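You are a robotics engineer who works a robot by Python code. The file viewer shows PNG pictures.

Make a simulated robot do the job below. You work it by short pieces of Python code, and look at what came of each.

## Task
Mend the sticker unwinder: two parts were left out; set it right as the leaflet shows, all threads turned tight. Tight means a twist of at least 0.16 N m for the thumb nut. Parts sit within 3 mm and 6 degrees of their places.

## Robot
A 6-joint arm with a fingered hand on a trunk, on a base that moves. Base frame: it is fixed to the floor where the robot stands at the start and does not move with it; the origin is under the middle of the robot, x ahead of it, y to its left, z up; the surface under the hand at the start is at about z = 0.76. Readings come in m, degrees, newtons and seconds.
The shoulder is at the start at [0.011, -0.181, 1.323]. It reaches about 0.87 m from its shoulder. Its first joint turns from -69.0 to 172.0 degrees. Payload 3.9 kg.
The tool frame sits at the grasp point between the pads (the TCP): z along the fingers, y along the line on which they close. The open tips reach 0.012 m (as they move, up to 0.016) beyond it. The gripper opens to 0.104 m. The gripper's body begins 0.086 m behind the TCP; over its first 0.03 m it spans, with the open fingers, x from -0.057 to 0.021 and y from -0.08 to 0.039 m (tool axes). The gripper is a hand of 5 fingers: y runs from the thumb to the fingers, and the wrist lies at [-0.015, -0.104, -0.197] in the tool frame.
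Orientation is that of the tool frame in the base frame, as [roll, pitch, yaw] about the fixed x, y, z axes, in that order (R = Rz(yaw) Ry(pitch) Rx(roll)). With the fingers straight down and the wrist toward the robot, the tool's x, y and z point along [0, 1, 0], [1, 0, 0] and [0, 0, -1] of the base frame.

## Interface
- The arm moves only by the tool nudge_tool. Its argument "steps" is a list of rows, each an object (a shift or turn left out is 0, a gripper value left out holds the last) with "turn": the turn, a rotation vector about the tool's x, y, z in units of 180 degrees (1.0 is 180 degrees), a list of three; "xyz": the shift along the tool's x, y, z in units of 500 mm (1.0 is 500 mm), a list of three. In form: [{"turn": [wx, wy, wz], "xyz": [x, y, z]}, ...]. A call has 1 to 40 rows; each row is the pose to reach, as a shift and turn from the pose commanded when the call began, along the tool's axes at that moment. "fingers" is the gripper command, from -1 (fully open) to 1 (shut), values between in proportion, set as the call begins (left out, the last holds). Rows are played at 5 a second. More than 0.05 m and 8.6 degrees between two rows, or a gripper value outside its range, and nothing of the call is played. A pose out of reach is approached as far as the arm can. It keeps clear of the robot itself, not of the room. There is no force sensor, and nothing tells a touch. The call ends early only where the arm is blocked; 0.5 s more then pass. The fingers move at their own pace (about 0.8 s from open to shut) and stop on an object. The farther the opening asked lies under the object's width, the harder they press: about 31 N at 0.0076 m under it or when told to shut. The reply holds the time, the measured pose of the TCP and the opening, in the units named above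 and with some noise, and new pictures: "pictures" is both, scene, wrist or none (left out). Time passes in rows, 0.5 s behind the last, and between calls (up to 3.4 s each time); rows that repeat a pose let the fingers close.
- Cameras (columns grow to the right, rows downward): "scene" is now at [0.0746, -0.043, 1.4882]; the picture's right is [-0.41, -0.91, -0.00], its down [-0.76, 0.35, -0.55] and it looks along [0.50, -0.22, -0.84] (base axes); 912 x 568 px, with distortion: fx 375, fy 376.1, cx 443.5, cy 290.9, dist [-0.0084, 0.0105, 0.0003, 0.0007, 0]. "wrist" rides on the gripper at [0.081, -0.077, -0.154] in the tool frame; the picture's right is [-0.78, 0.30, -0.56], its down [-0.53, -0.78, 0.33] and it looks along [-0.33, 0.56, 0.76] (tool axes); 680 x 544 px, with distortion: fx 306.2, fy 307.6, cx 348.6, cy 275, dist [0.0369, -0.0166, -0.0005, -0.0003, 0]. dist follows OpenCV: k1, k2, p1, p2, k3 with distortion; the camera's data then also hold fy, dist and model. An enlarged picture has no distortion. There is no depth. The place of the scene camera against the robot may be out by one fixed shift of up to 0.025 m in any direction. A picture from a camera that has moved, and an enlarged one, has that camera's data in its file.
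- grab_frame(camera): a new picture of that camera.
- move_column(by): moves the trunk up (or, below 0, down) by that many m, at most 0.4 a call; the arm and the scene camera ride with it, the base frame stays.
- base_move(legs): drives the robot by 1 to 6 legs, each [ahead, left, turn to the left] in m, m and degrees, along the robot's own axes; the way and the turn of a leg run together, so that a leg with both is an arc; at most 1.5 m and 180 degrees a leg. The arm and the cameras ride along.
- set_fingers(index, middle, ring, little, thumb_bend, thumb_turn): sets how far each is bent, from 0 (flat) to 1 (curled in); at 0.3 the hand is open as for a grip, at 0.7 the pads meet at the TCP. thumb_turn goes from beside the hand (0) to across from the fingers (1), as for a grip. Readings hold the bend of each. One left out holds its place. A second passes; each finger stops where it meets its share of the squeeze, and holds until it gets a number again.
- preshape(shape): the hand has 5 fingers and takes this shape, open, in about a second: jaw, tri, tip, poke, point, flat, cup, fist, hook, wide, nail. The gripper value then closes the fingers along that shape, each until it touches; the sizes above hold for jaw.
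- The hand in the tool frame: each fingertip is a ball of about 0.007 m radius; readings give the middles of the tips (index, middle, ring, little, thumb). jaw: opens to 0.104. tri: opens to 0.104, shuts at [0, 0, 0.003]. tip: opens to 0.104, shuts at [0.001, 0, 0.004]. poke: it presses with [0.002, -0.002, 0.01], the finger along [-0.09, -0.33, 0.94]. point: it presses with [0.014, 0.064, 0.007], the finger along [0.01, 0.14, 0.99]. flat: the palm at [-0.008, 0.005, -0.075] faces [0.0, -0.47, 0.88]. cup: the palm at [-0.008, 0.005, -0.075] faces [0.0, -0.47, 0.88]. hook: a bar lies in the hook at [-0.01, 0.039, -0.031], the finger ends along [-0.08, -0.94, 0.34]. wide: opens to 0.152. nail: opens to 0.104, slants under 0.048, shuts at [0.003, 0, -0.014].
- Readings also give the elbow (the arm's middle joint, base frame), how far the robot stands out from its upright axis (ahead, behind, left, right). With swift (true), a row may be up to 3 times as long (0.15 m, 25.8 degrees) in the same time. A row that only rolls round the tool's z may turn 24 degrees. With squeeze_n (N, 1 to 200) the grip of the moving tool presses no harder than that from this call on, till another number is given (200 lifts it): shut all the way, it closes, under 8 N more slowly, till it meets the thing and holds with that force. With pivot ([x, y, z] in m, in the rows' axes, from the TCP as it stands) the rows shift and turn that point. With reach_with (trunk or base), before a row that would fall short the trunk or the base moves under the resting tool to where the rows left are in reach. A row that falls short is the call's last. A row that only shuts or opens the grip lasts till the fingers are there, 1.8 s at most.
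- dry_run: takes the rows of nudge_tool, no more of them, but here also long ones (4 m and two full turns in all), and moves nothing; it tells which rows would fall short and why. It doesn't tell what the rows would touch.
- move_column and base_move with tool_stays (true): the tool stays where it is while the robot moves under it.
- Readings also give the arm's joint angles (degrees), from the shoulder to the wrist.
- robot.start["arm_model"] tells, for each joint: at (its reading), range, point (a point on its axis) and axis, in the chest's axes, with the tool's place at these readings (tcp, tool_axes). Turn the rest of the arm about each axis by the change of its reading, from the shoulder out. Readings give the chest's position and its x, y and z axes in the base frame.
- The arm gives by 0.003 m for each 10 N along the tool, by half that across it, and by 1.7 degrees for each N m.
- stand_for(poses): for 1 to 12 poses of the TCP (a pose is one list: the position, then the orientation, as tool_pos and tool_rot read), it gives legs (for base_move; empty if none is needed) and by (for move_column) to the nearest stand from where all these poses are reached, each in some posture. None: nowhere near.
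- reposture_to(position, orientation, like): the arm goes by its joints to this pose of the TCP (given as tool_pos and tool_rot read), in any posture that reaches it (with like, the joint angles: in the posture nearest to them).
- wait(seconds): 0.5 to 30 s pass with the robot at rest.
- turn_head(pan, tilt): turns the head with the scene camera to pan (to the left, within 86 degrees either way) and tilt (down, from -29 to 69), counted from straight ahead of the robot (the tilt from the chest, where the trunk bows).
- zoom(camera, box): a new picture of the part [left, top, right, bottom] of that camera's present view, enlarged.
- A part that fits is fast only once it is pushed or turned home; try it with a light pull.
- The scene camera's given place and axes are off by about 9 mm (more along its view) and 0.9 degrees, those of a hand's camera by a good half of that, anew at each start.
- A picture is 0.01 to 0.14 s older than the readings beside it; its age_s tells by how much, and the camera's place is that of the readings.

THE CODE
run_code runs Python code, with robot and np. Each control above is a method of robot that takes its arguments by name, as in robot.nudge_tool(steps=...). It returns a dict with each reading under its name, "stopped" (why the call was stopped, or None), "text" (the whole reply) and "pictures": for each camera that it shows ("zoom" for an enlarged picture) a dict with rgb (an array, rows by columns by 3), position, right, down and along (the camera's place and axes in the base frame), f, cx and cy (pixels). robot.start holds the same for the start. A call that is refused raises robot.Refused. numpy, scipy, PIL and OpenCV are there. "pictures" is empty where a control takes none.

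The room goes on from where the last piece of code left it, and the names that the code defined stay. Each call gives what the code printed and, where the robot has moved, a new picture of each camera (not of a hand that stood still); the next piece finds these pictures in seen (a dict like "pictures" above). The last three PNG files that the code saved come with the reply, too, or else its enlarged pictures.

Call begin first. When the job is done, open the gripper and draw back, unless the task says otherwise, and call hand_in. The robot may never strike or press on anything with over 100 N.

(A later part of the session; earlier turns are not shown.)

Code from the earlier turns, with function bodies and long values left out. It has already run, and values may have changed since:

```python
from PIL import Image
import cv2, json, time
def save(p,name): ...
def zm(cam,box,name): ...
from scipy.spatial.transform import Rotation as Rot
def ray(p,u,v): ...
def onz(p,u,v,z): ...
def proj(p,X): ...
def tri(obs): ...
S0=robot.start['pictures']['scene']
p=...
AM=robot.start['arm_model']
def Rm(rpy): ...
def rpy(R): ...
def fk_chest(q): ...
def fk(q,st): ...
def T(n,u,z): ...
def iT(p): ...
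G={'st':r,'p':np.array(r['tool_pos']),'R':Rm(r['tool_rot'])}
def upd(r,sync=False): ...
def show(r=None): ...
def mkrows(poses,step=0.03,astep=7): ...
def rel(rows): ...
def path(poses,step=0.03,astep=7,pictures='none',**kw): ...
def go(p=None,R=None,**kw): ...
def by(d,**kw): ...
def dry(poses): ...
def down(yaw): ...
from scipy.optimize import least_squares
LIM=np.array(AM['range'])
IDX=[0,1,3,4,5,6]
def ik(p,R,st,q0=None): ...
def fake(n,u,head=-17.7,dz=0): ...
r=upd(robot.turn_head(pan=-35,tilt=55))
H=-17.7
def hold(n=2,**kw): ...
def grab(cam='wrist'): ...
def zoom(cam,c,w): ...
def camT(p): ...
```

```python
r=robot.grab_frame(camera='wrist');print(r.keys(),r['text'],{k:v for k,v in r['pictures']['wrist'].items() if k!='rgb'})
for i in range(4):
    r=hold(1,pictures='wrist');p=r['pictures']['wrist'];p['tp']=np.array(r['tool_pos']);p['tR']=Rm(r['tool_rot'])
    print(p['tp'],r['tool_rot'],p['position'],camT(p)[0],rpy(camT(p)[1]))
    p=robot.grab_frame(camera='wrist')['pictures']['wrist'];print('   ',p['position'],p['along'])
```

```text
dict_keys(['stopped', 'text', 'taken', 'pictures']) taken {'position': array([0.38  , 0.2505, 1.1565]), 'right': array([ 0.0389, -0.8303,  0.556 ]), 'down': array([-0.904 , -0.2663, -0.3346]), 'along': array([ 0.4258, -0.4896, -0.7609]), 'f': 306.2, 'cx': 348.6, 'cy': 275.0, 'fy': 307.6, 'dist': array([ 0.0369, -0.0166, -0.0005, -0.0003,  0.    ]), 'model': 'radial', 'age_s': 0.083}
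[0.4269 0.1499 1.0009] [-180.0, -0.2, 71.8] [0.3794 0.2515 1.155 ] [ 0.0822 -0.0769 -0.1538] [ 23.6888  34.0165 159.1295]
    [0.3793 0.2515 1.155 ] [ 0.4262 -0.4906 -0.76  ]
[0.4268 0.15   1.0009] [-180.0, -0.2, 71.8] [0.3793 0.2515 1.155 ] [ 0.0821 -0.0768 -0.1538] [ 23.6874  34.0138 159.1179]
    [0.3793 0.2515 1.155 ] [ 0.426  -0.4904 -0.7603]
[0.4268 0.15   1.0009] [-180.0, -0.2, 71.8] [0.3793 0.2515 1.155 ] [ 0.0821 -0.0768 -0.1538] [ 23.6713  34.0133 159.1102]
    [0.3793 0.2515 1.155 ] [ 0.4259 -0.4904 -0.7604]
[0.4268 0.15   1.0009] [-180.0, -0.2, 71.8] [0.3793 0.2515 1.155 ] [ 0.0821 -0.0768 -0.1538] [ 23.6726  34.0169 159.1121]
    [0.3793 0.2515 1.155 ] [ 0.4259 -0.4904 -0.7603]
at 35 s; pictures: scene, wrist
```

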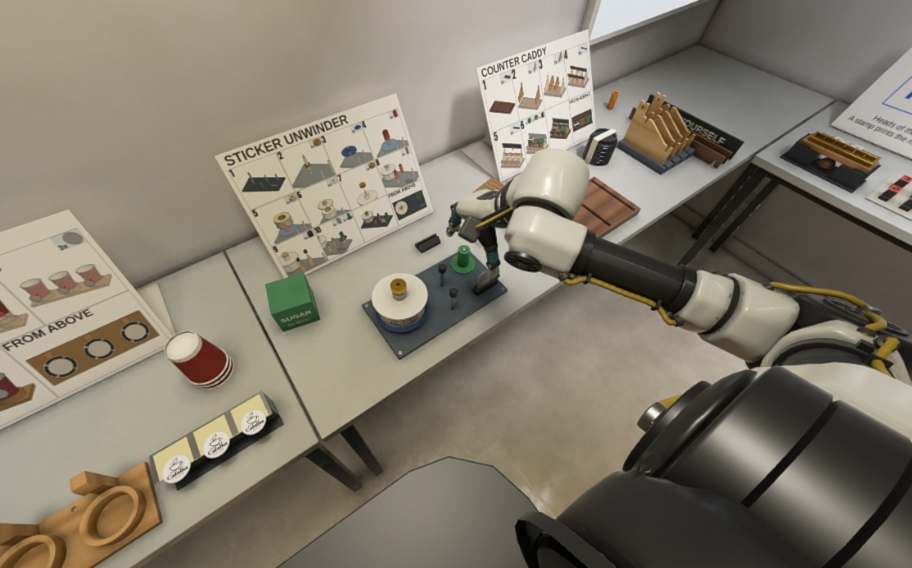

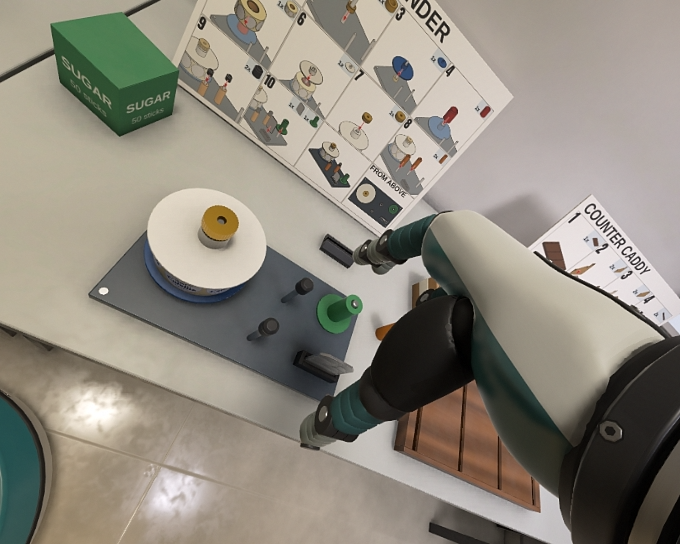

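```python
CN_t=np.array([0.0821,-0.0768,-0.1538]);CN_R=Rm([23.68,34.015,159.115])
def tag(p):
    Rc=np.stack([p['right'],p['down'],p['along']],1);Rc=Rot.from_matrix(Rc).as_matrix()
    p['tR']=Rc@CN_R.T;p['tp']=np.array(p['position'])-p['tR']@CN_t;return p
def grab(cam='wrist'):
    p=robot.grab_frame(camera=cam)['pictures'][cam]
    return tag(p) if cam=='wrist' else p
def zoom(cam,c,w):
    W,Hh=(680,544) if cam=='wrist' else (912,568)
    h=w*Hh/W
    l=min(max(c[0]-w/2,0),W-w);t=min(max(c[1]-h/2,0),Hh-h)
    p=robot.zoom(camera=cam,box=[int(round(l)),int(round(t)),int(round(l+w)),int(round(t+h))])['pictures']['zoom']
    return tag(p) if cam=='wrist' else p
G['p']=np.array(G['st']['tool_pos']);G['R']=Rm(G['st']['tool_rot'])
p=zoom('wrist',(300,320),160);print(p['rgb'].shape,{k:v for k,v in p.items() if k!='rgb'});save(p,'a.png')
p=zoom('wrist',(205,240),150);save(p,'b.png')
p=zoom('scene',(405,300),100);save(p,'c.png')
views=[(T(0.42,0.24,0.94),down(90+H)),(T(0.42,0.30,0.94),down(135+H)),(T(0.46,0.28,0.94),down(170+H)),(T(0.36,0.30,0.96),down(45+H))]
print(dry(views))
```

```text
(545, 680, 3) {'position': array([0.3793, 0.2515, 1.155 ]), 'right': array([ 0.0382, -0.8299,  0.5566]), 'down': array([-0.9039, -0.2662, -0.3348]), 'along': array([ 0.426 , -0.4904, -0.7604]), 'f': 1308.1, 'cx': 545.8, 'cy': 82.2, 'age_s': 0.086, 'tR': array([[ 0.3124,  0.95  ,  0.0011],
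       [ 0.95  , -0.3124,  0.0034],
       [ 0.0036, -0.0001, -1.    ]]), 'tp': array([0.4268, 0.15  , 1.0009])}
every row is in reach
fingertips at the last pose, as now bent (base frame): [[0.467, 0.129, 0.956], [0.454, 0.119, 0.956], [0.409, 0.17, 1.016], [0.399, 0.166, 1.021], [0.407, 0.229, 0.959]]
at 39 s; pictures: scene, wrist, a.png, b.png, c.png
```

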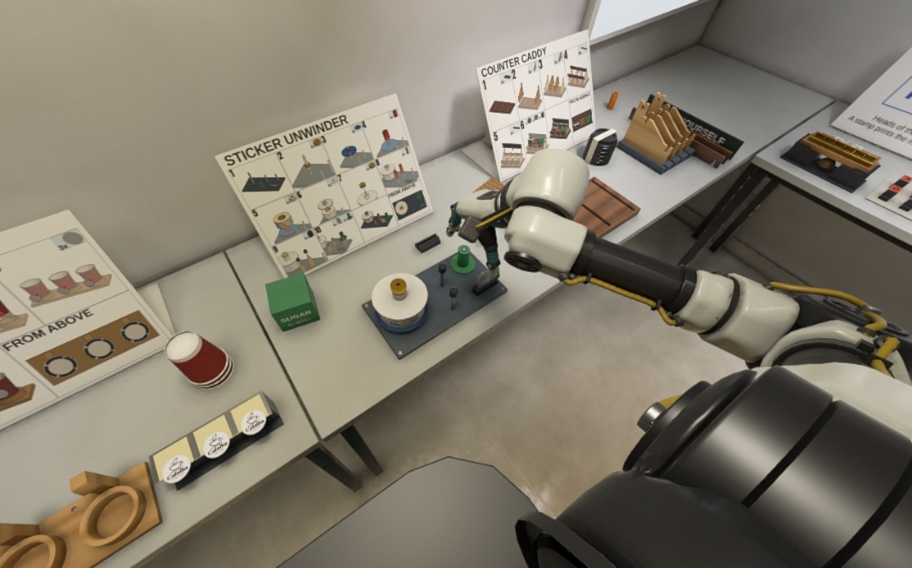

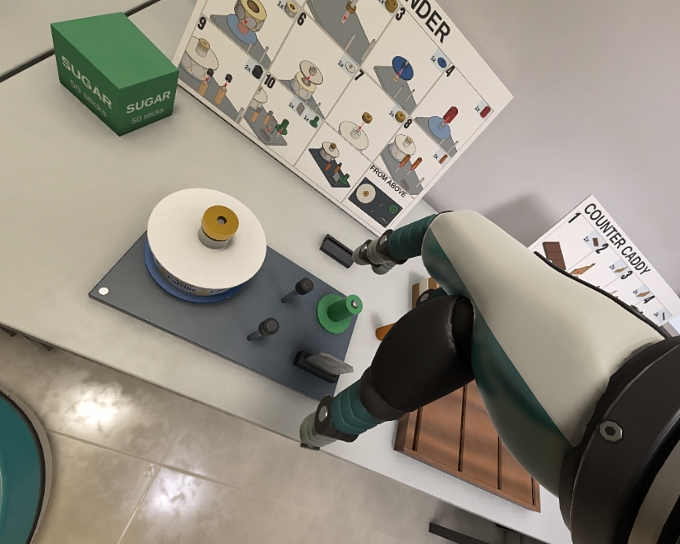

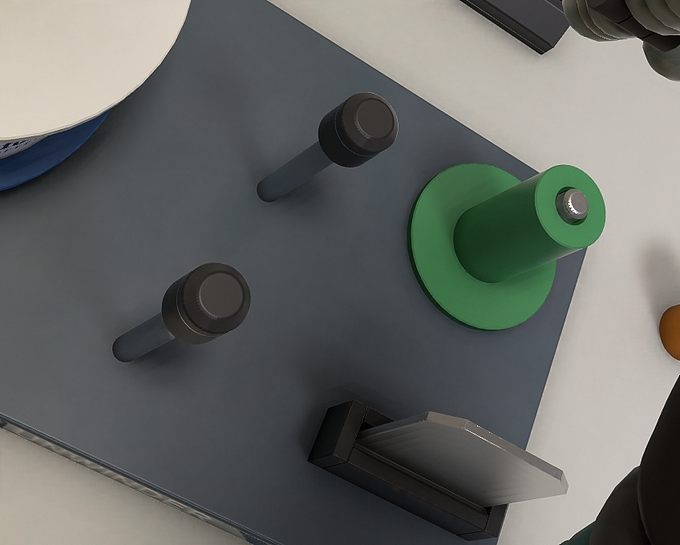

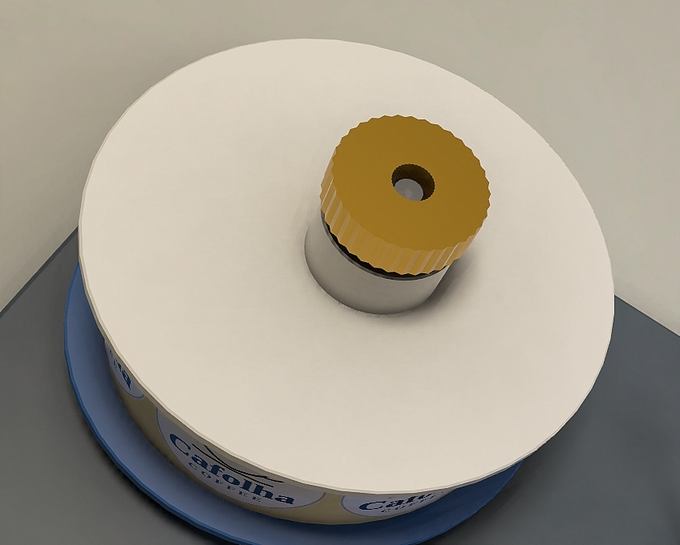

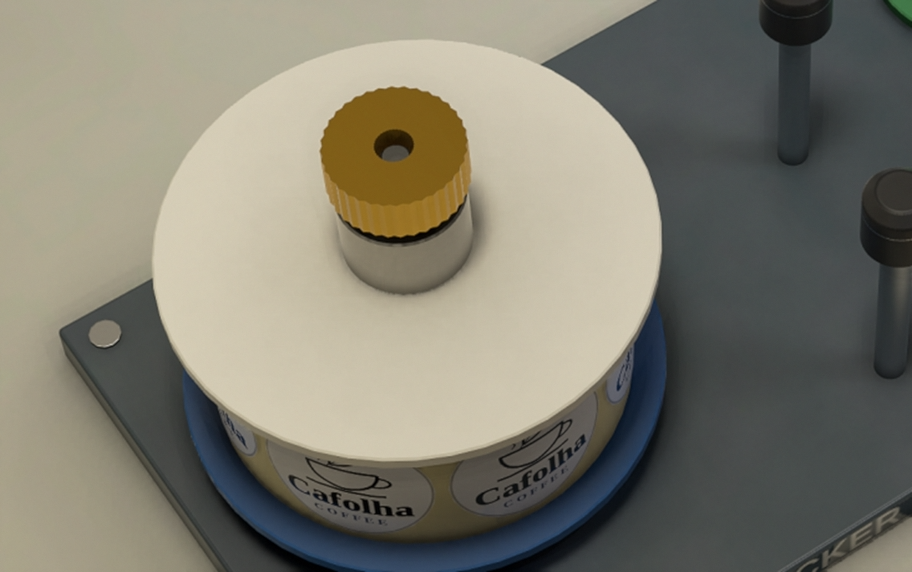

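```python
W0=grab()
pts={'sFL':onz(W0,104,291,.768),'nut':None}
print(iT(pts['sFL']))
PT={'sFL':T(*iT(pts['sFL'])),'sFR':onz(S0,330,380,.768),'sBR':onz(S0,334,319,.768)}
print({k:iT(v) for k,v in PT.items()})
CAL=[{'full':W0}]
views=[(T(0.42,0.22,0.93),down(90+H)),(T(0.42,0.30,0.93),down(135+H)),(T(0.48,0.28,0.93),down(170+H)),(T(0.36,0.30,0.95),down(45+H))]
for v in views:
    go(*v,step=0.03,astep=6);hold(2);show()
    CAL.append({'full':grab()})
Image.fromarray(np.vstack([np.hstack([CAL[1]['full']['rgb'],CAL[2]['full']['rgb']]),np.hstack([CAL[3]['full']['rgb'],CAL[4]['full']['rgb']])])).save('a.png')
```

```text
[0.3767 0.4335 0.768 ]
{'sFL': array([0.3767, 0.4335, 0.768 ]), 'sFR': array([0.367 , 0.1778, 0.768 ]), 'sBR': array([0.5053, 0.1758, 0.768 ])}
t 43.0 pos [0.4701, 0.0828, 0.9299] rot [-179.8, 0.3, 72.4] open 0.0977 err mm [ 3.1  0.8 -0.1] q [1.9, 40.2, 0.0, 106.4, 34.6, -67.8, 10.6]
t 45.9 pos [0.4928, 0.1578, 0.9312] rot [-180.0, 0.1, 117.3] open 0.0977 err mm [ 1.5 -0.4  1.2] q [10.5, 36.3, 0.0, 102.9, 60.0, -80.4, -35.3]
t 48.9 pos [0.5418, 0.1195, 0.9307] rot [179.9, -0.2, 152.2] open 0.0977 err mm [-0.6 -1.4  0.7] q [40.1, 26.5, 0.0, 63.2, 58.8, -103.6, -82.6]
t 54.9 pos [0.4337, 0.1751, 0.9512] rot [179.8, 0.3, 27.3] open 0.0977 err mm [-0.4 -1.3  1.2] q [1.5, 7.8, 0.0, 119.5, -18.5, -93.6, 40.4]
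at 55 s; pictures: scene, wrist, a.png
```

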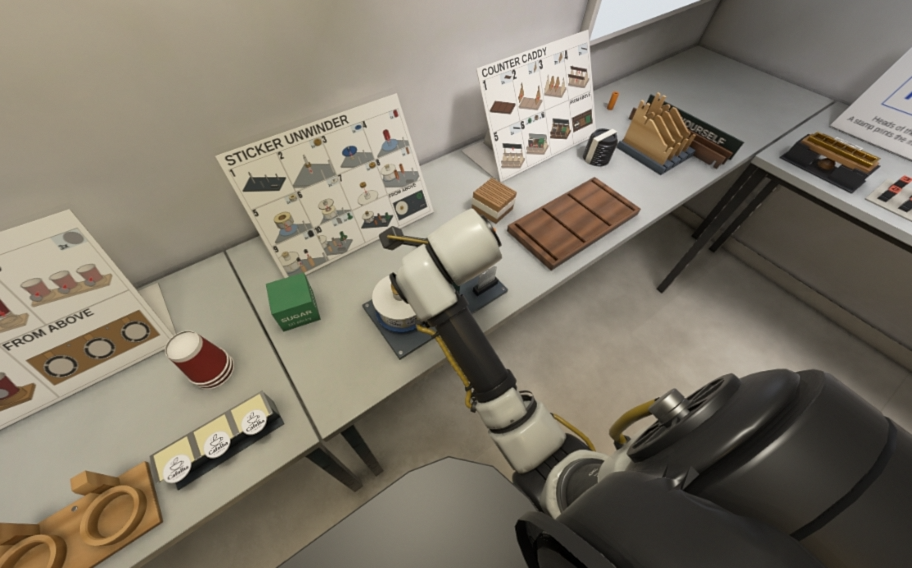

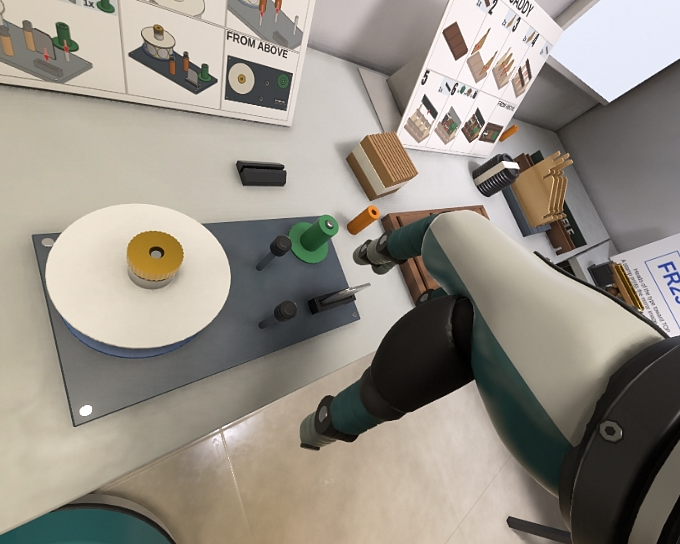

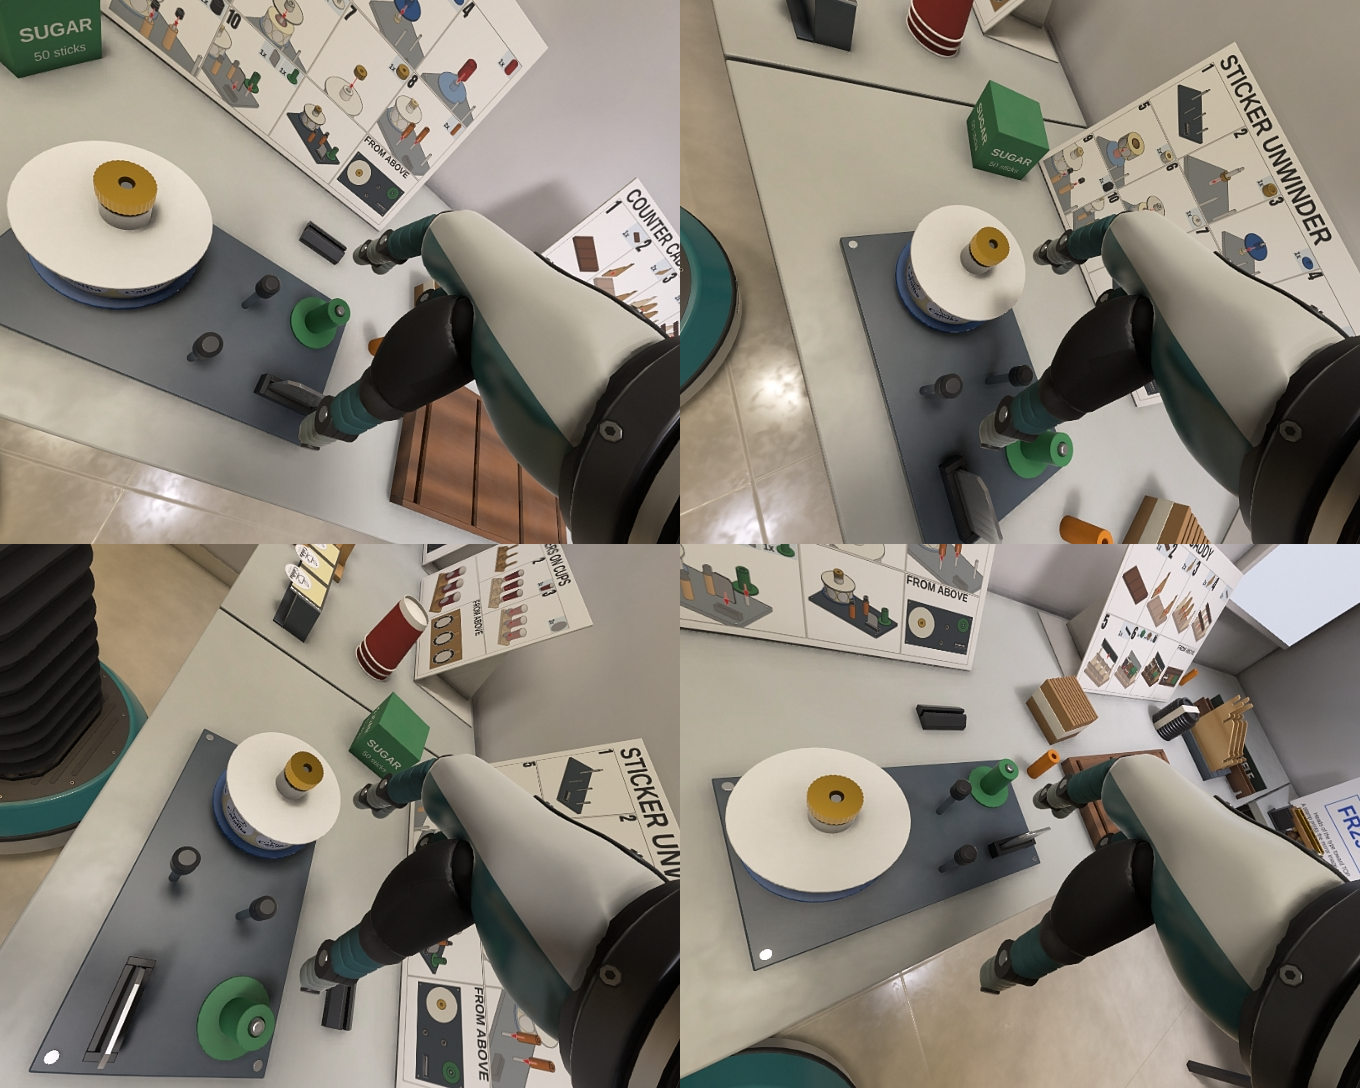

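```python
sift=cv2.SIFT_create(contrastThreshold=0.02)
hm=np.full((544,680),255,np.uint8)
cv2.fillPoly(hm,[np.array([[340,240],[430,200],[490,205],[680,320],[680,544],[540,544],[470,430],[440,410],[330,460],[290,455],[295,405],[365,355],[400,290],[345,280]])],0)
def feats(p):
    g=cv2.cvtColor(p['rgb'],cv2.COLOR_RGB2GRAY);g2=cv2.resize(g,None,fx=2,fy=2,interpolation=cv2.INTER_CUBIC)
    k,d=sift.detectAndCompute(g2,cv2.resize(hm,None,fx=2,fy=2))
    return (np.array([a.pt for a in k])-0.25+0.5)/2-0.5,d
F=[feats(c['full']) for c in CAL]
KW=np.array([[306.2,0,348.6],[0,307.6,275],[0,0,1.]]);DW=np.array([0.0369,-0.0166,-0.0005,-0.0003,0])
def nrm(uv): return np.c_[cv2.undistortPoints(np.array(uv,float).reshape(-1,1,2),KW,DW).reshape(-1,2),np.ones(len(uv))]
bf=cv2.BFMatcher();M=[]
for i in range(len(CAL)):
    for j in range(i+1,len(CAL)):
        ms=[m for m,n in bf.knnMatch(F[i][1],F[j][1],k=2) if m.distance<0.75*n.distance]
        a=np.array([F[i][0][m.queryIdx] for m in ms]);b=np.array([F[j][0][m.trainIdx] for m in ms])
        keep=[]
        for k in range(len(ms)):
            X,e=tri([(CAL[i]['full'],*a[k]),(CAL[j]['full'],*b[k])])
            if e[0]<0.005 and 0.74<X[2]<1.05 and np.linalg.norm(X-CAL[i]['full']['position'])<0.7: keep.append(k)
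        print(i,j,len(ms),len(keep))
        if keep: M.append((i,j,a[keep],b[keep]))
```

```text
0 1 793 456
0 2 426 233
0 3 249 56
0 4 286 106
1 2 303 62
1 3 293 91
1 4 364 214
2 3 275 129
2 4 153 12
3 4 189 25
at 55 s; pictures: none, as the robot has not moved
```

```python
man={'sFL':{0:(104,291),2:(173,244),3:(208.5,192.5),4:(85.5,410.5)},
 'nut':{0:(222.5,219.5),1:(125.5,182.5),2:(313,243),3:(307,223.5),4:(156,253)},
 'green':{0:(355,305),1:(340,311),2:(382,449.5),3:(256.5,482.5),4:(330,225)}}
for k,v in man.items():
    X,e=tri([(CAL[i]['full'],*uv) for i,uv in v.items()]);print(k,iT(X),np.round(np.array(e)*1e3,1))
def campose(p,x,dv=None):
    tR,tp=p['tR'],p['tp']
    if dv is not None:
        tR=Rot.from_rotvec(dv[3:]).as_matrix()@tR;tp=tp+dv[:3]
    return tp+tR@(CN_t+x[:3]),tR@CN_R@Rot.from_rotvec(x[3:6]).as_matrix()
MN=[(i,j,nrm(a),nrm(b)) for i,j,a,b in M]
def res(y,sp=0.0004,sr=0.001):
    x=y[:6];dv=y[6:].reshape(-1,6);C=[campose(c['full'],x,dv[i]) for i,c in enumerate(CAL)];out=[]
    for i,j,a,b in MN:
        da=a@C[i][1].T;db=b@C[j][1].T;t=C[j][0]-C[i][0];t=t/np.linalg.norm(t)
        na=np.cross(t,da);nb=np.cross(t,db)
        e=np.sum(na*db,1)/np.sqrt(np.sum((na@C[j][1])[:,:2]**2,1)+np.sum((nb@C[i][1])[:,:2]**2,1))*306
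        out.append(e/0.4)
    for k,v in man.items():
        A=np.zeros((3,3));bb=np.zeros(3);rs=[]
        for i,uv in v.items():
            d=C[i][1]@nrm([uv])[0];d/=np.linalg.norm(d);Mx=np.eye(3)-np.outer(d,d);A+=Mx;bb+=Mx@C[i][0];rs.append((C[i][0],d))
        X=np.linalg.solve(A,bb)
        for o,d in rs: out.append(np.cross(X-o,d)/np.linalg.norm(X-o)*306/0.7)
    out.append((dv[:,:3]/sp).ravel());out.append((dv[:,3:]/sr).ravel());out.append(x[:3]/0.006);out.append(x[3:]/0.01)
    return np.concatenate(out)
y=np.zeros(6+6*len(CAL))
s=least_squares(res,y,loss='soft_l1',x_scale=1e-3);s=least_squares(res,s.x,loss='cauchy',x_scale=1e-3,f_scale=2)
print(s.x[:3]*1e3,np.degrees(s.x[3:6]));print(s.x[6:].reshape(-1,6)*1e3);print(np.median(np.abs(res(y))),np.median(np.abs(s.fun)))
cov=np.linalg.inv(s.jac.T@s.jac);print(np.sqrt(np.diag(cov))[:6]*1e3)
```

```text
sFL [0.3718 0.4297 0.7854] [0.8 0.8 1.6 1. ]
nut [0.4512 0.3763 0.8846] [1.5 2.2 1.7 0.9 0.6]
green [0.4814 0.191  0.8383] [0.4 2.3 2.4 0.3 0.1]
[ 2.8144 -4.0276 -0.2016] [-0.3829  0.5334  0.0199]
[[-0.3355 -0.0959  0.0514  0.8593  0.1778  0.1265]
 [-0.1939  0.6334  0.2419  0.9463  0.5086 -0.0457]
 [-0.0918 -0.0414 -1.4702 -0.0728 -2.5927  1.4019]
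 [ 0.3376  0.0753 -1.6666 -0.634  -0.0006 -0.2408]
 [ 0.3146 -0.4176  1.1458 -1.3899  0.1167 -1.0997]]
1.4284220640597656 0.3791672296233789
[0.7095 0.8185 5.9944 3.307  2.1123 4.3494]
at 55 s; pictures: none, as the robot has not moved
```

```python
def tilt(R,ax,deg): return R@Rot.from_rotvec(np.array(ax,float)*np.radians(deg)).as_matrix()
views=[(T(0.42,0.24,0.97),tilt(down(90+H),[1,0,0],-25)),(T(0.42,0.24,0.97),tilt(down(90+H),[0,1,0],22)),(T(0.40,0.28,0.97),tilt(down(100+H),[0,1,0],-20)),(T(0.42,0.26,0.97),tilt(down(110+H),[1,0,0],15)),(T(0.42,0.26,0.94),down(110+H))]
print(dry(views))
for v in views:
    q,e=ik(v[0],v[1],G['st']);print(np.round(q),e,np.round(iT(v[0]+v[1]@CN_t),3),np.round(iT(fk(q,G['st'])[2][5]),3))
```

```text
every row is in reach
fingertips at the last pose, as now bent (base frame): [[0.535, 0.129, 0.936], [0.539, 0.113, 0.936], [0.474, 0.094, 0.997], [0.473, 0.083, 1.002], [0.42, 0.117, 0.94]]
[-19.  48.   0. 114.  14. -31.  36.] 5.271577623049506e-15 [0.285 0.322 1.077] [0.242 0.225 1.105]
[ -0.  56.   0. 104.  69. -56.  16.] 7.253728810648173e-14 [0.343 0.259 1.143] [0.316 0.152 1.147]
[  2.  22.   0. 121.   8. -82.  -8.] 2.54139518951024e-10 [0.302 0.394 1.086] [0.288 0.314 1.16 ]
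[ 19.  33.   0. 102.  41. -97. -12.] 1.201753054270359e-13 [0.36  0.325 1.138] [0.378 0.229 1.188]
[  4.  42.   0. 107.  49. -70.  -9.] 1.3811666490586202e-14 [0.32  0.311 1.094] [0.327 0.21  1.137]
at 57 s; pictures: scene, wrist
```

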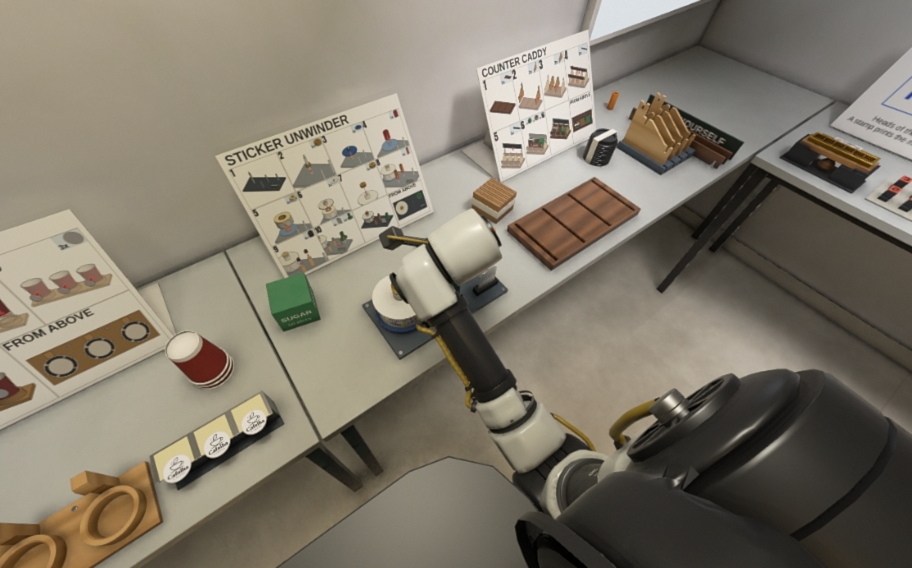

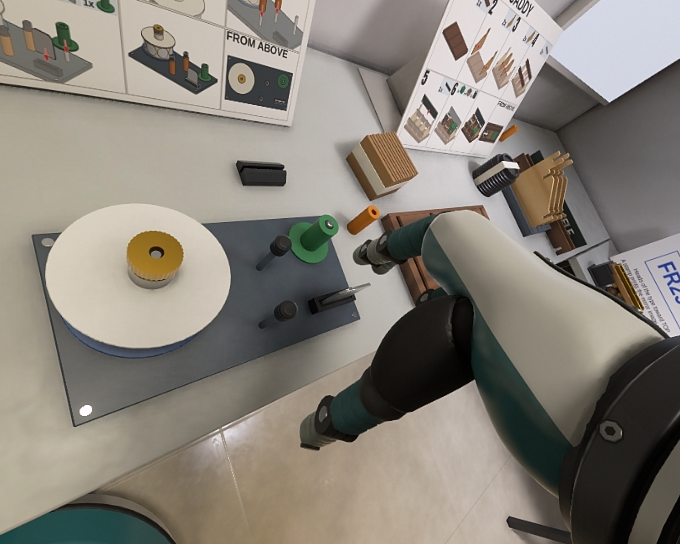

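```python
by([0,0,0.02])
for v in views:
    go(*v,step=0.03,astep=6);hold(3);show()
    CAL.append({'full':grab()})
Image.fromarray(np.vstack([np.hstack([CAL[5]['full']['rgb'],CAL[6]['full']['rgb']]),np.hstack([CAL[7]['full']['rgb'],CAL[8]['full']['rgb']])])).save('a.png')
def feats(p):
    g=cv2.cvtColor(p['rgb'],cv2.COLOR_RGB2GRAY);g2=cv2.resize(g,None,fx=2,fy=2,interpolation=cv2.INTER_CUBIC)
    k,d=sift.detectAndCompute(g2,cv2.resize(hm,None,fx=2,fy=2))
    return (np.array([a.pt for a in k])-0.25+0.5)/2-0.5,d
F=[feats(c['full']) for c in CAL];M=[]
rng=np.random.default_rng(0)
for i in range(len(CAL)):
    for j in range(i+1,len(CAL)):
        ms=[m for m,n in bf.knnMatch(F[i][1],F[j][1],k=2) if m.distance<0.72*n.distance]
        ms=[ms[k] for k in rng.permutation(len(ms))[:250]]
        a=np.array([F[i][0][m.queryIdx] for m in ms]);b=np.array([F[j][0][m.trainIdx] for m in ms])
        keep=[]
        for k in range(len(ms)):
            X,e=tri([(CAL[i]['full'],*a[k]),(CAL[j]['full'],*b[k])])
            if e[0]<0.005 and 0.74<X[2]<1.05 and 0.15<np.linalg.norm(X-CAL[i]['full']['position'])<0.7: keep.append(k)
        if len(keep)>10: M.append((i,j,a[keep],b[keep]))
MN=[(i,j,nrm(a),nrm(b)) for i,j,a,b in M]
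y=np.zeros(6+6*len(CAL));y[:6]=s.x[:6]
s=least_squares(res,y,loss='soft_l1',x_scale=1e-3,max_nfev=30);s=least_squares(res,s.x,loss='cauchy',x_scale=1e-3,f_scale=2,max_nfev=30)
print(s.x[:3]*1e3,np.degrees(s.x[3:6]));print(s.x[6:].reshape(-1,6)*1e3);print(np.median(np.abs(res(y))),np.median(np.abs(s.fun)))
cov=np.linalg.inv(s.jac.T@s.jac);print(np.sqrt(np.diag(cov))[:6]*1e3)
```

```text
t 63.2 pos [0.4733, 0.0985, 0.9685] rot [155.1, 0.0, 72.5] open 0.0977 err mm [ 0.2 -2.5 -1.5] q [-17.6, 47.3, 0.0, 114.5, 14.8, -32.1, 33.8]
t 66.3 pos [0.4727, 0.1001, 0.9698] rot [179.9, -22.0, 72.2] open 0.0977 err mm [-0.4 -0.9 -0.2] q [-0.4, 56.2, 0.0, 104.9, 68.0, -56.8, 16.8]
t 69.3 pos [0.4663, 0.1448, 0.9708] rot [-179.9, 20.1, 82.4] open 0.0977 err mm [ 0.1 -0.4  0.8] q [2.3, 21.1, 0.0, 120.9, 7.3, -83.0, -8.8]
t 71.8 pos [0.4799, 0.1189, 0.9706] rot [-164.9, 0.3, 92.4] open 0.0977 err mm [ 0.7 -1.2  0.6] q [19.3, 31.8, 0.0, 102.5, 39.4, -98.0, -11.7]
t 73.6 pos [0.48, 0.1184, 0.9405] rot [-179.5, 0.2, 92.4] open 0.0977 err mm [ 0.8 -1.7  0.5] q [4.6, 40.8, 0.0, 107.7, 48.2, -71.4, -8.7]
[ 1.726  -4.2193  1.5969] [-0.0304  0.2807 -0.4494]
[[-0.7943 -0.7977  0.0148  0.754   0.2351 -0.5311]
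 [-0.2942  0.8141  0.4135  0.8509  0.0177 -0.5995]
 [-0.3095 -0.1823 -0.2794 -0.4556 -0.5373  0.9747]
 [ 0.0416  0.4405 -1.3013 -0.2369 -0.3354 -1.0114]
 [ 0.4838  0.1417  3.6452 -0.233   6.703  -4.204 ]
 [ 0.0484  0.1906  0.0479  0.2146 -0.7074  0.8799]
 [ 0.3583 -0.4944 -0.0382 -0.8662 -0.7414  0.2061]
 [ 0.3292 -0.0595  0.4279 -0.3106  0.4154  1.1925]
 [-0.3842  0.4313  0.152   0.038   0.7214 -1.4083]
 [ 0.2353 -0.832  -0.9794  0.1691  0.0417  1.0167]]
1.1453176083543466 0.30692825279482583
[0.4205 0.6287 1.0976 1.0319 1.0572 1.3452]
at 74 s; pictures: scene, wrist, a.png
```

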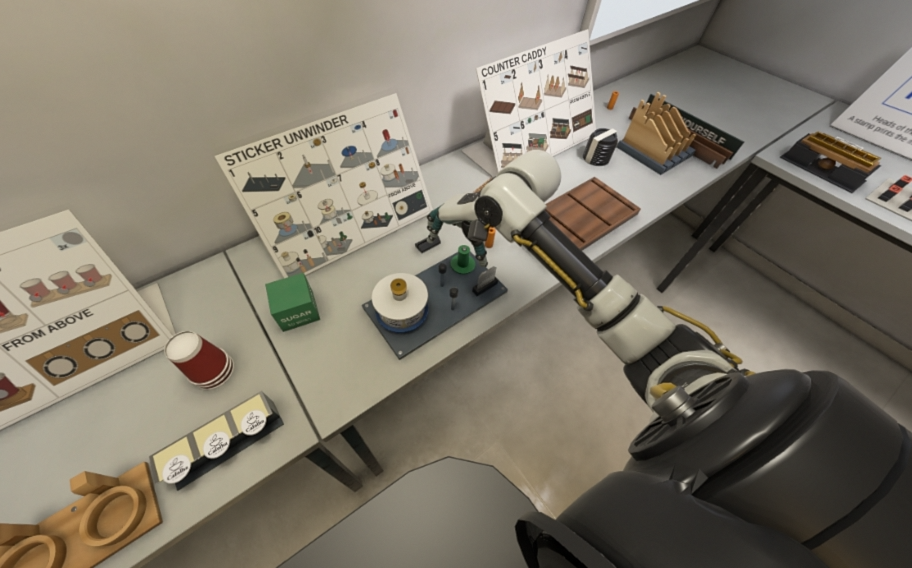

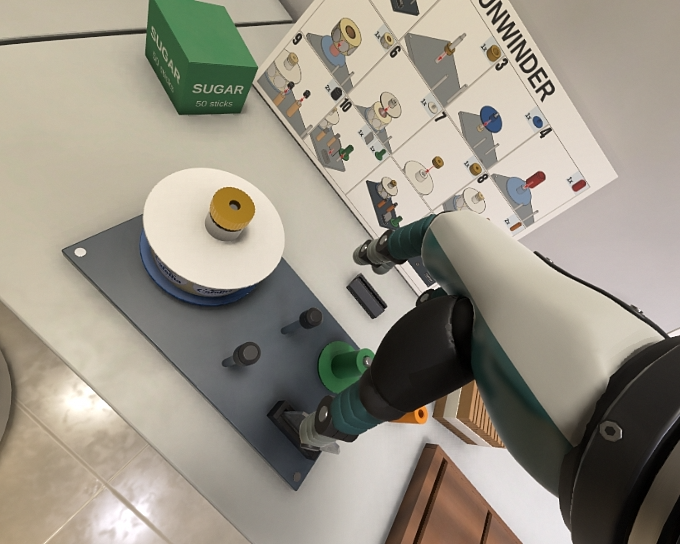

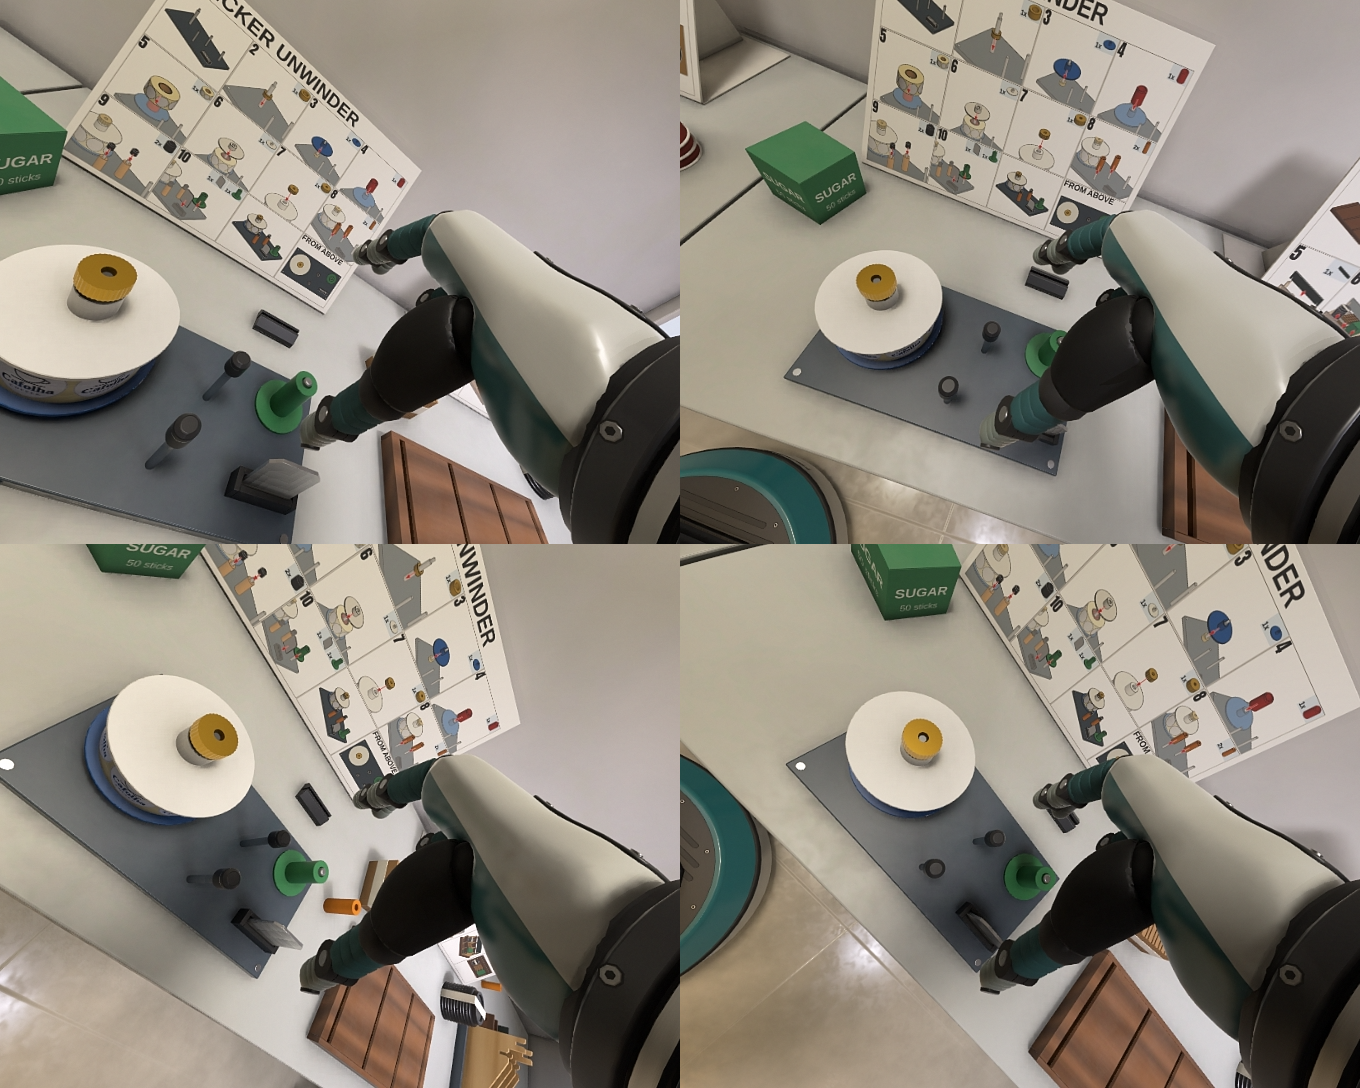

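```python
sp=np.full((len(CAL),1),0.0005);sr=np.full((len(CAL),1),0.001);sp[4]=0.004;sr[4]=0.008
s=least_squares(res,s.x,loss='cauchy',x_scale=1e-3,f_scale=2,max_nfev=30,args=(sp,sr))
print(s.x[:3]*1e3,np.degrees(s.x[3:6]));print(s.x[6:].reshape(-1,6)*1e3)
XC=s.x[:6].copy();DV=s.x[6:].reshape(-1,6)
def cor(p,dv=None):
    q=dict(p);o,Rc=campose(p,XC,dv);q['position']=o;q['right'],q['down'],q['along']=Rc.T;return q
CC=[cor(c['full'],DV[i]) for i,c in enumerate(CAL)]
for k,v in man.items():
    X,e=tri([(CC[i],*uv) for i,uv in v.items()]);print(k,iT(X),np.round(np.array(e)*1e3,1))
capF={0:(270,326),1:(210,344),2:(271,385),3:(186,315),5:(188,426),6:(269,386),7:(233,335),9:(250,353)}
capB={0:(305,285),1:(269,286),2:(343,376),3:(265,363),5:(240,360),6:(312,329),7:(286,295),9:(314,318)}
for k,v in [('capF',capF),('capB',capB)]:
    X,e=tri([(CC[i],*uv) for i,uv in v.items()]);print(k,iT(X),np.round(np.array(e)*1e3,1));PT[k]=X
def W(c=None,w=113,X=None):
    if X is not None: c=proj(cor(grab()),X)
    return cor(zoom('wrist',c,w))
a=W(X=PT['capF']-[0,0,.02]);b=W(X=PT['capB']-[0,0,.02]);save(a,'a.png');save(b,'b.png')
```

```text
[ 1.3807 -3.7571  1.7884] [-0.0355  0.2544 -0.4271]
[[-0.6202 -0.6928  0.0132  0.712   0.2693 -0.5306]
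 [-0.1899  1.0982  0.5076  0.6533  0.1816 -0.7811]
 [-0.3121 -0.2724 -0.1737 -0.3734 -0.7783  0.8207]
 [ 0.0089  0.2123 -1.0272  0.0233 -0.1868 -1.2737]
 [ 1.3181  0.8918  4.0064 -0.8873  8.5133 -5.6703]
 [ 0.1657  0.397  -0.0432  0.1042 -0.5144  0.5304]
 [ 0.5013 -0.3833  0.1416 -0.8781 -0.4176  0.1152]
 [ 0.4361  0.0627  0.4269 -0.3805  0.5564  1.1557]
 [-0.3271  0.5222  0.2587  0.0058  0.589  -1.3819]
 [ 0.2727 -0.7218 -0.9081  0.0958 -0.0363  0.8703]]
sFL [0.3702 0.4314 0.7724] [1.2 0.8 0.6 1.4]
nut [0.4518 0.3775 0.8761] [1.2 0.7 0.1 0.7 0.8]
green [0.482  0.1872 0.8321] [1.2 0.4 0.7 1.  0.2]
capF [0.3953 0.2798 0.845 ] [1.3 0.4 1.  0.5 0.3 0.5 1.3 0.4]
capB [0.4591 0.2635 0.8459] [2.1 1.5 1.2 0.8 0.9 0.9 2.8 0.9]
at 76 s; pictures: a.png, b.png
```

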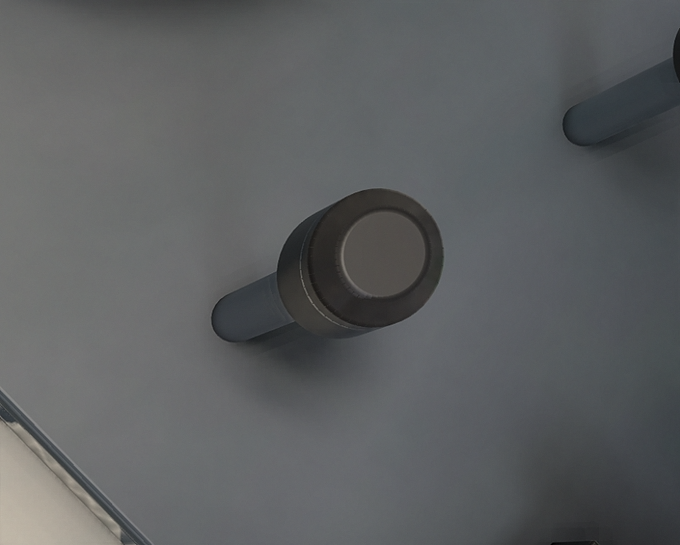

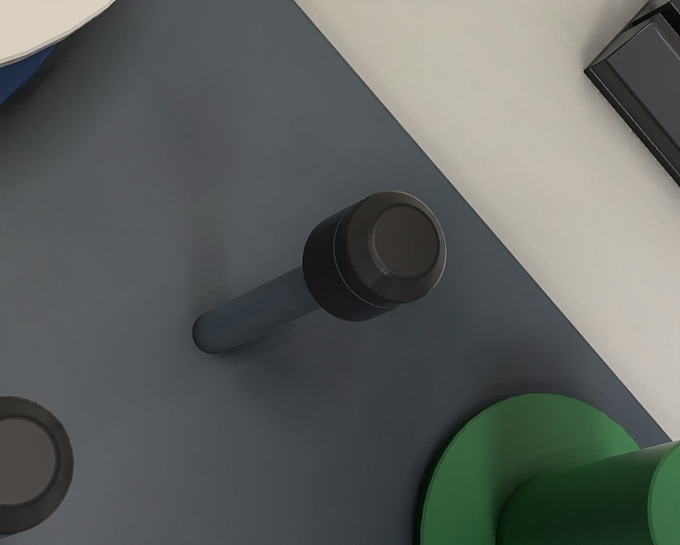

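```python
def circ(c,r,z=None,n=72,R=np.eye(3)):
    c=np.array(c,float).copy()
    if z is not None: c[2]=z
    a=np.linspace(0,2*np.pi,n,endpoint=False);return c+(np.c_[np.cos(a),np.sin(a),0*a]*r)@R.T
def ov(p,cs,name=None,gain=1.0,col=(255,0,0)):
    im=np.clip(255*(p['rgb']/255.)**(1/gain),0,255).astype(np.uint8).copy()
    for c in cs:
        for u in np.atleast_2d(proj(p,c)):
            if 0<=u[0]<im.shape[1] and 0<=u[1]<im.shape[0]: cv2.circle(im,(int(round(u[0]*8)),int(round(u[1]*8))),8,col,-1,cv2.LINE_AA,3)
    if name: Image.fromarray(im).save(name)
    return im
cF=onz(a,385.5,254,0.845);cB=onz(b,405.5,240,0.845);print(iT(cF),iT(cB),iT(onz(a,238,315,0.771)),iT(onz(b,217,331,0.771)))
ims=[ov(p,[circ(c,0.006,.845,36),circ(c,0.01,.836,36),circ(c,0.01,.825,36),circ(c,0.004,.771,20)],gain=1.6) for p,c in [(a,cF),(b,cB)]]
Image.fromarray(np.hstack(ims)).save('a.png')
z1=zoom('scene',(447,288),70);ov(z1,[],'b.png',gain=1.6)
for i in [5]:
    im=cv2.resize(CC[i]['rgb'][330:500,120:300],None,fx=5,fy=5,interpolation=cv2.INTER_CUBIC);Image.fromarray((255*(im/255.)**(1/1.6)).astype(np.uint8)).save('c.png')
```

```text
[0.3953 0.2796 0.845 ] [0.4615 0.2631 0.845 ] [0.3952 0.2798 0.771 ] [0.4618 0.2626 0.771 ]
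at 78 s; pictures: a.png, b.png, c.png
```

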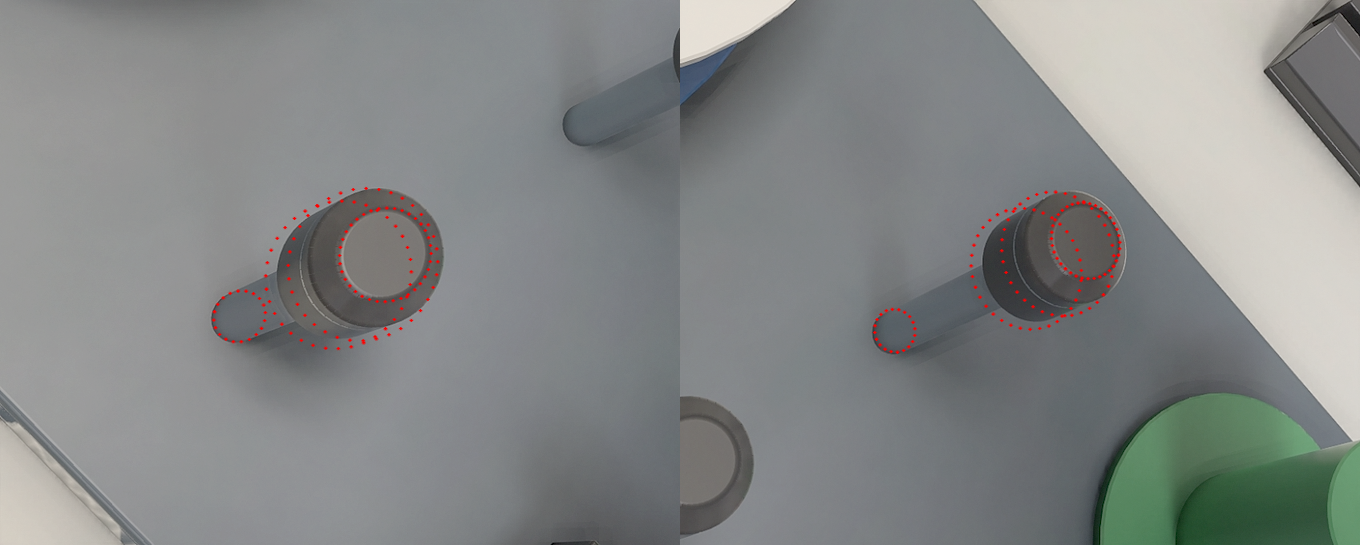

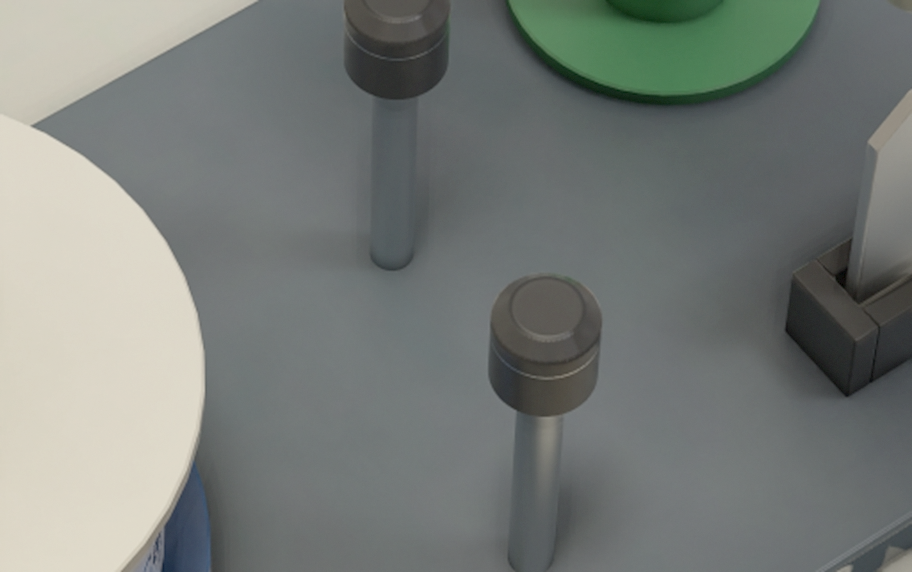

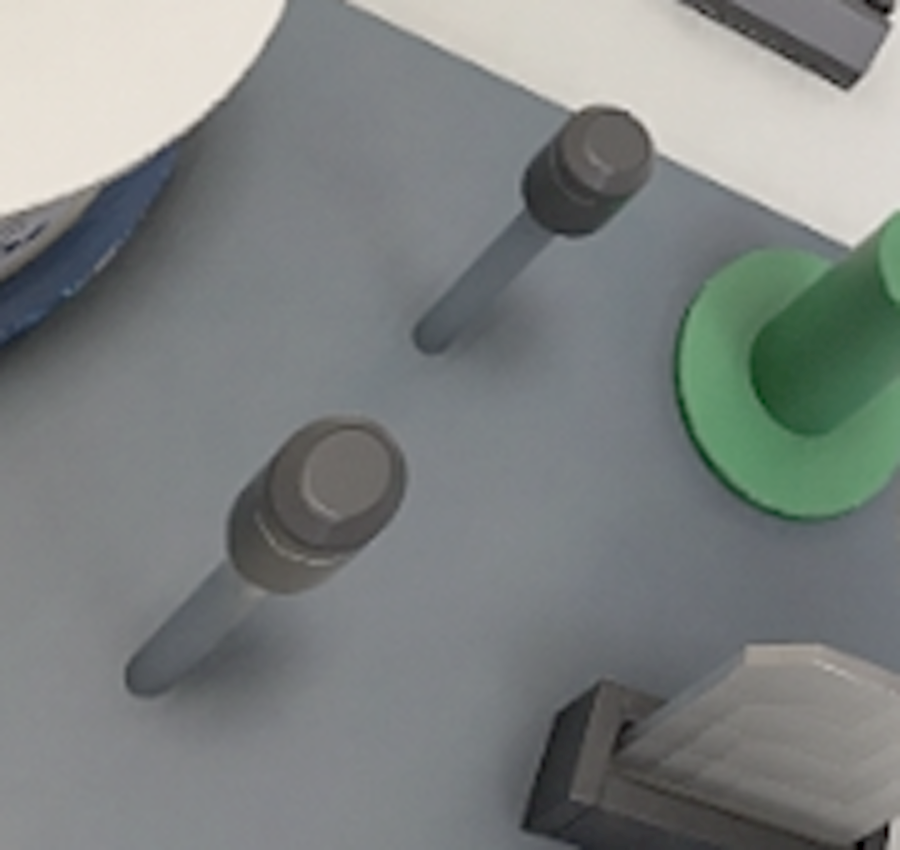

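```python
PT['capF']=cF;PT['capB']=cB
X,e=tri([(CC[7],356,363),(CC[4],372,212),(CC[9],420.5,414),(CC[2],423,537)]);print(iT(X),e);PT['r1']=X
go(T(0.47,0.05,0.90),down(100+H));hold(3);show()
a=W(X=X-[0,0,.02]);save(a,'a.png')
go(T(0.50,0.12,0.90),down(140+H));hold(3);show()
b=W(X=X-[0,0,.02]);save(b,'b.png')
```

```text
[0.5002 0.0955 0.8221] [np.float64(0.0010732959401409151), np.float64(0.0010047830243437846), np.float64(0.002874330878338477), np.float64(0.003023123923793112)]
t 83.6 pos [0.4616, -0.0962, 0.899] rot [-179.8, 0.0, 82.5] open 0.0977 err mm [-1.4 -1.  -1. ] q [33.8, 43.4, 0.0, 50.0, 58.5, -63.1, -42.3]
t 86.4 pos [0.4921, -0.0654, 0.8998] rot [-180.0, -0.1, 103.8] open 0.0977 err mm [-20.7 -27.8  -0.2] q [57.1, 38.0, 0.0, 18.9, 55.9, -70.5, -76.9]
at 87 s; pictures: scene, wrist, a.png, b.png
```

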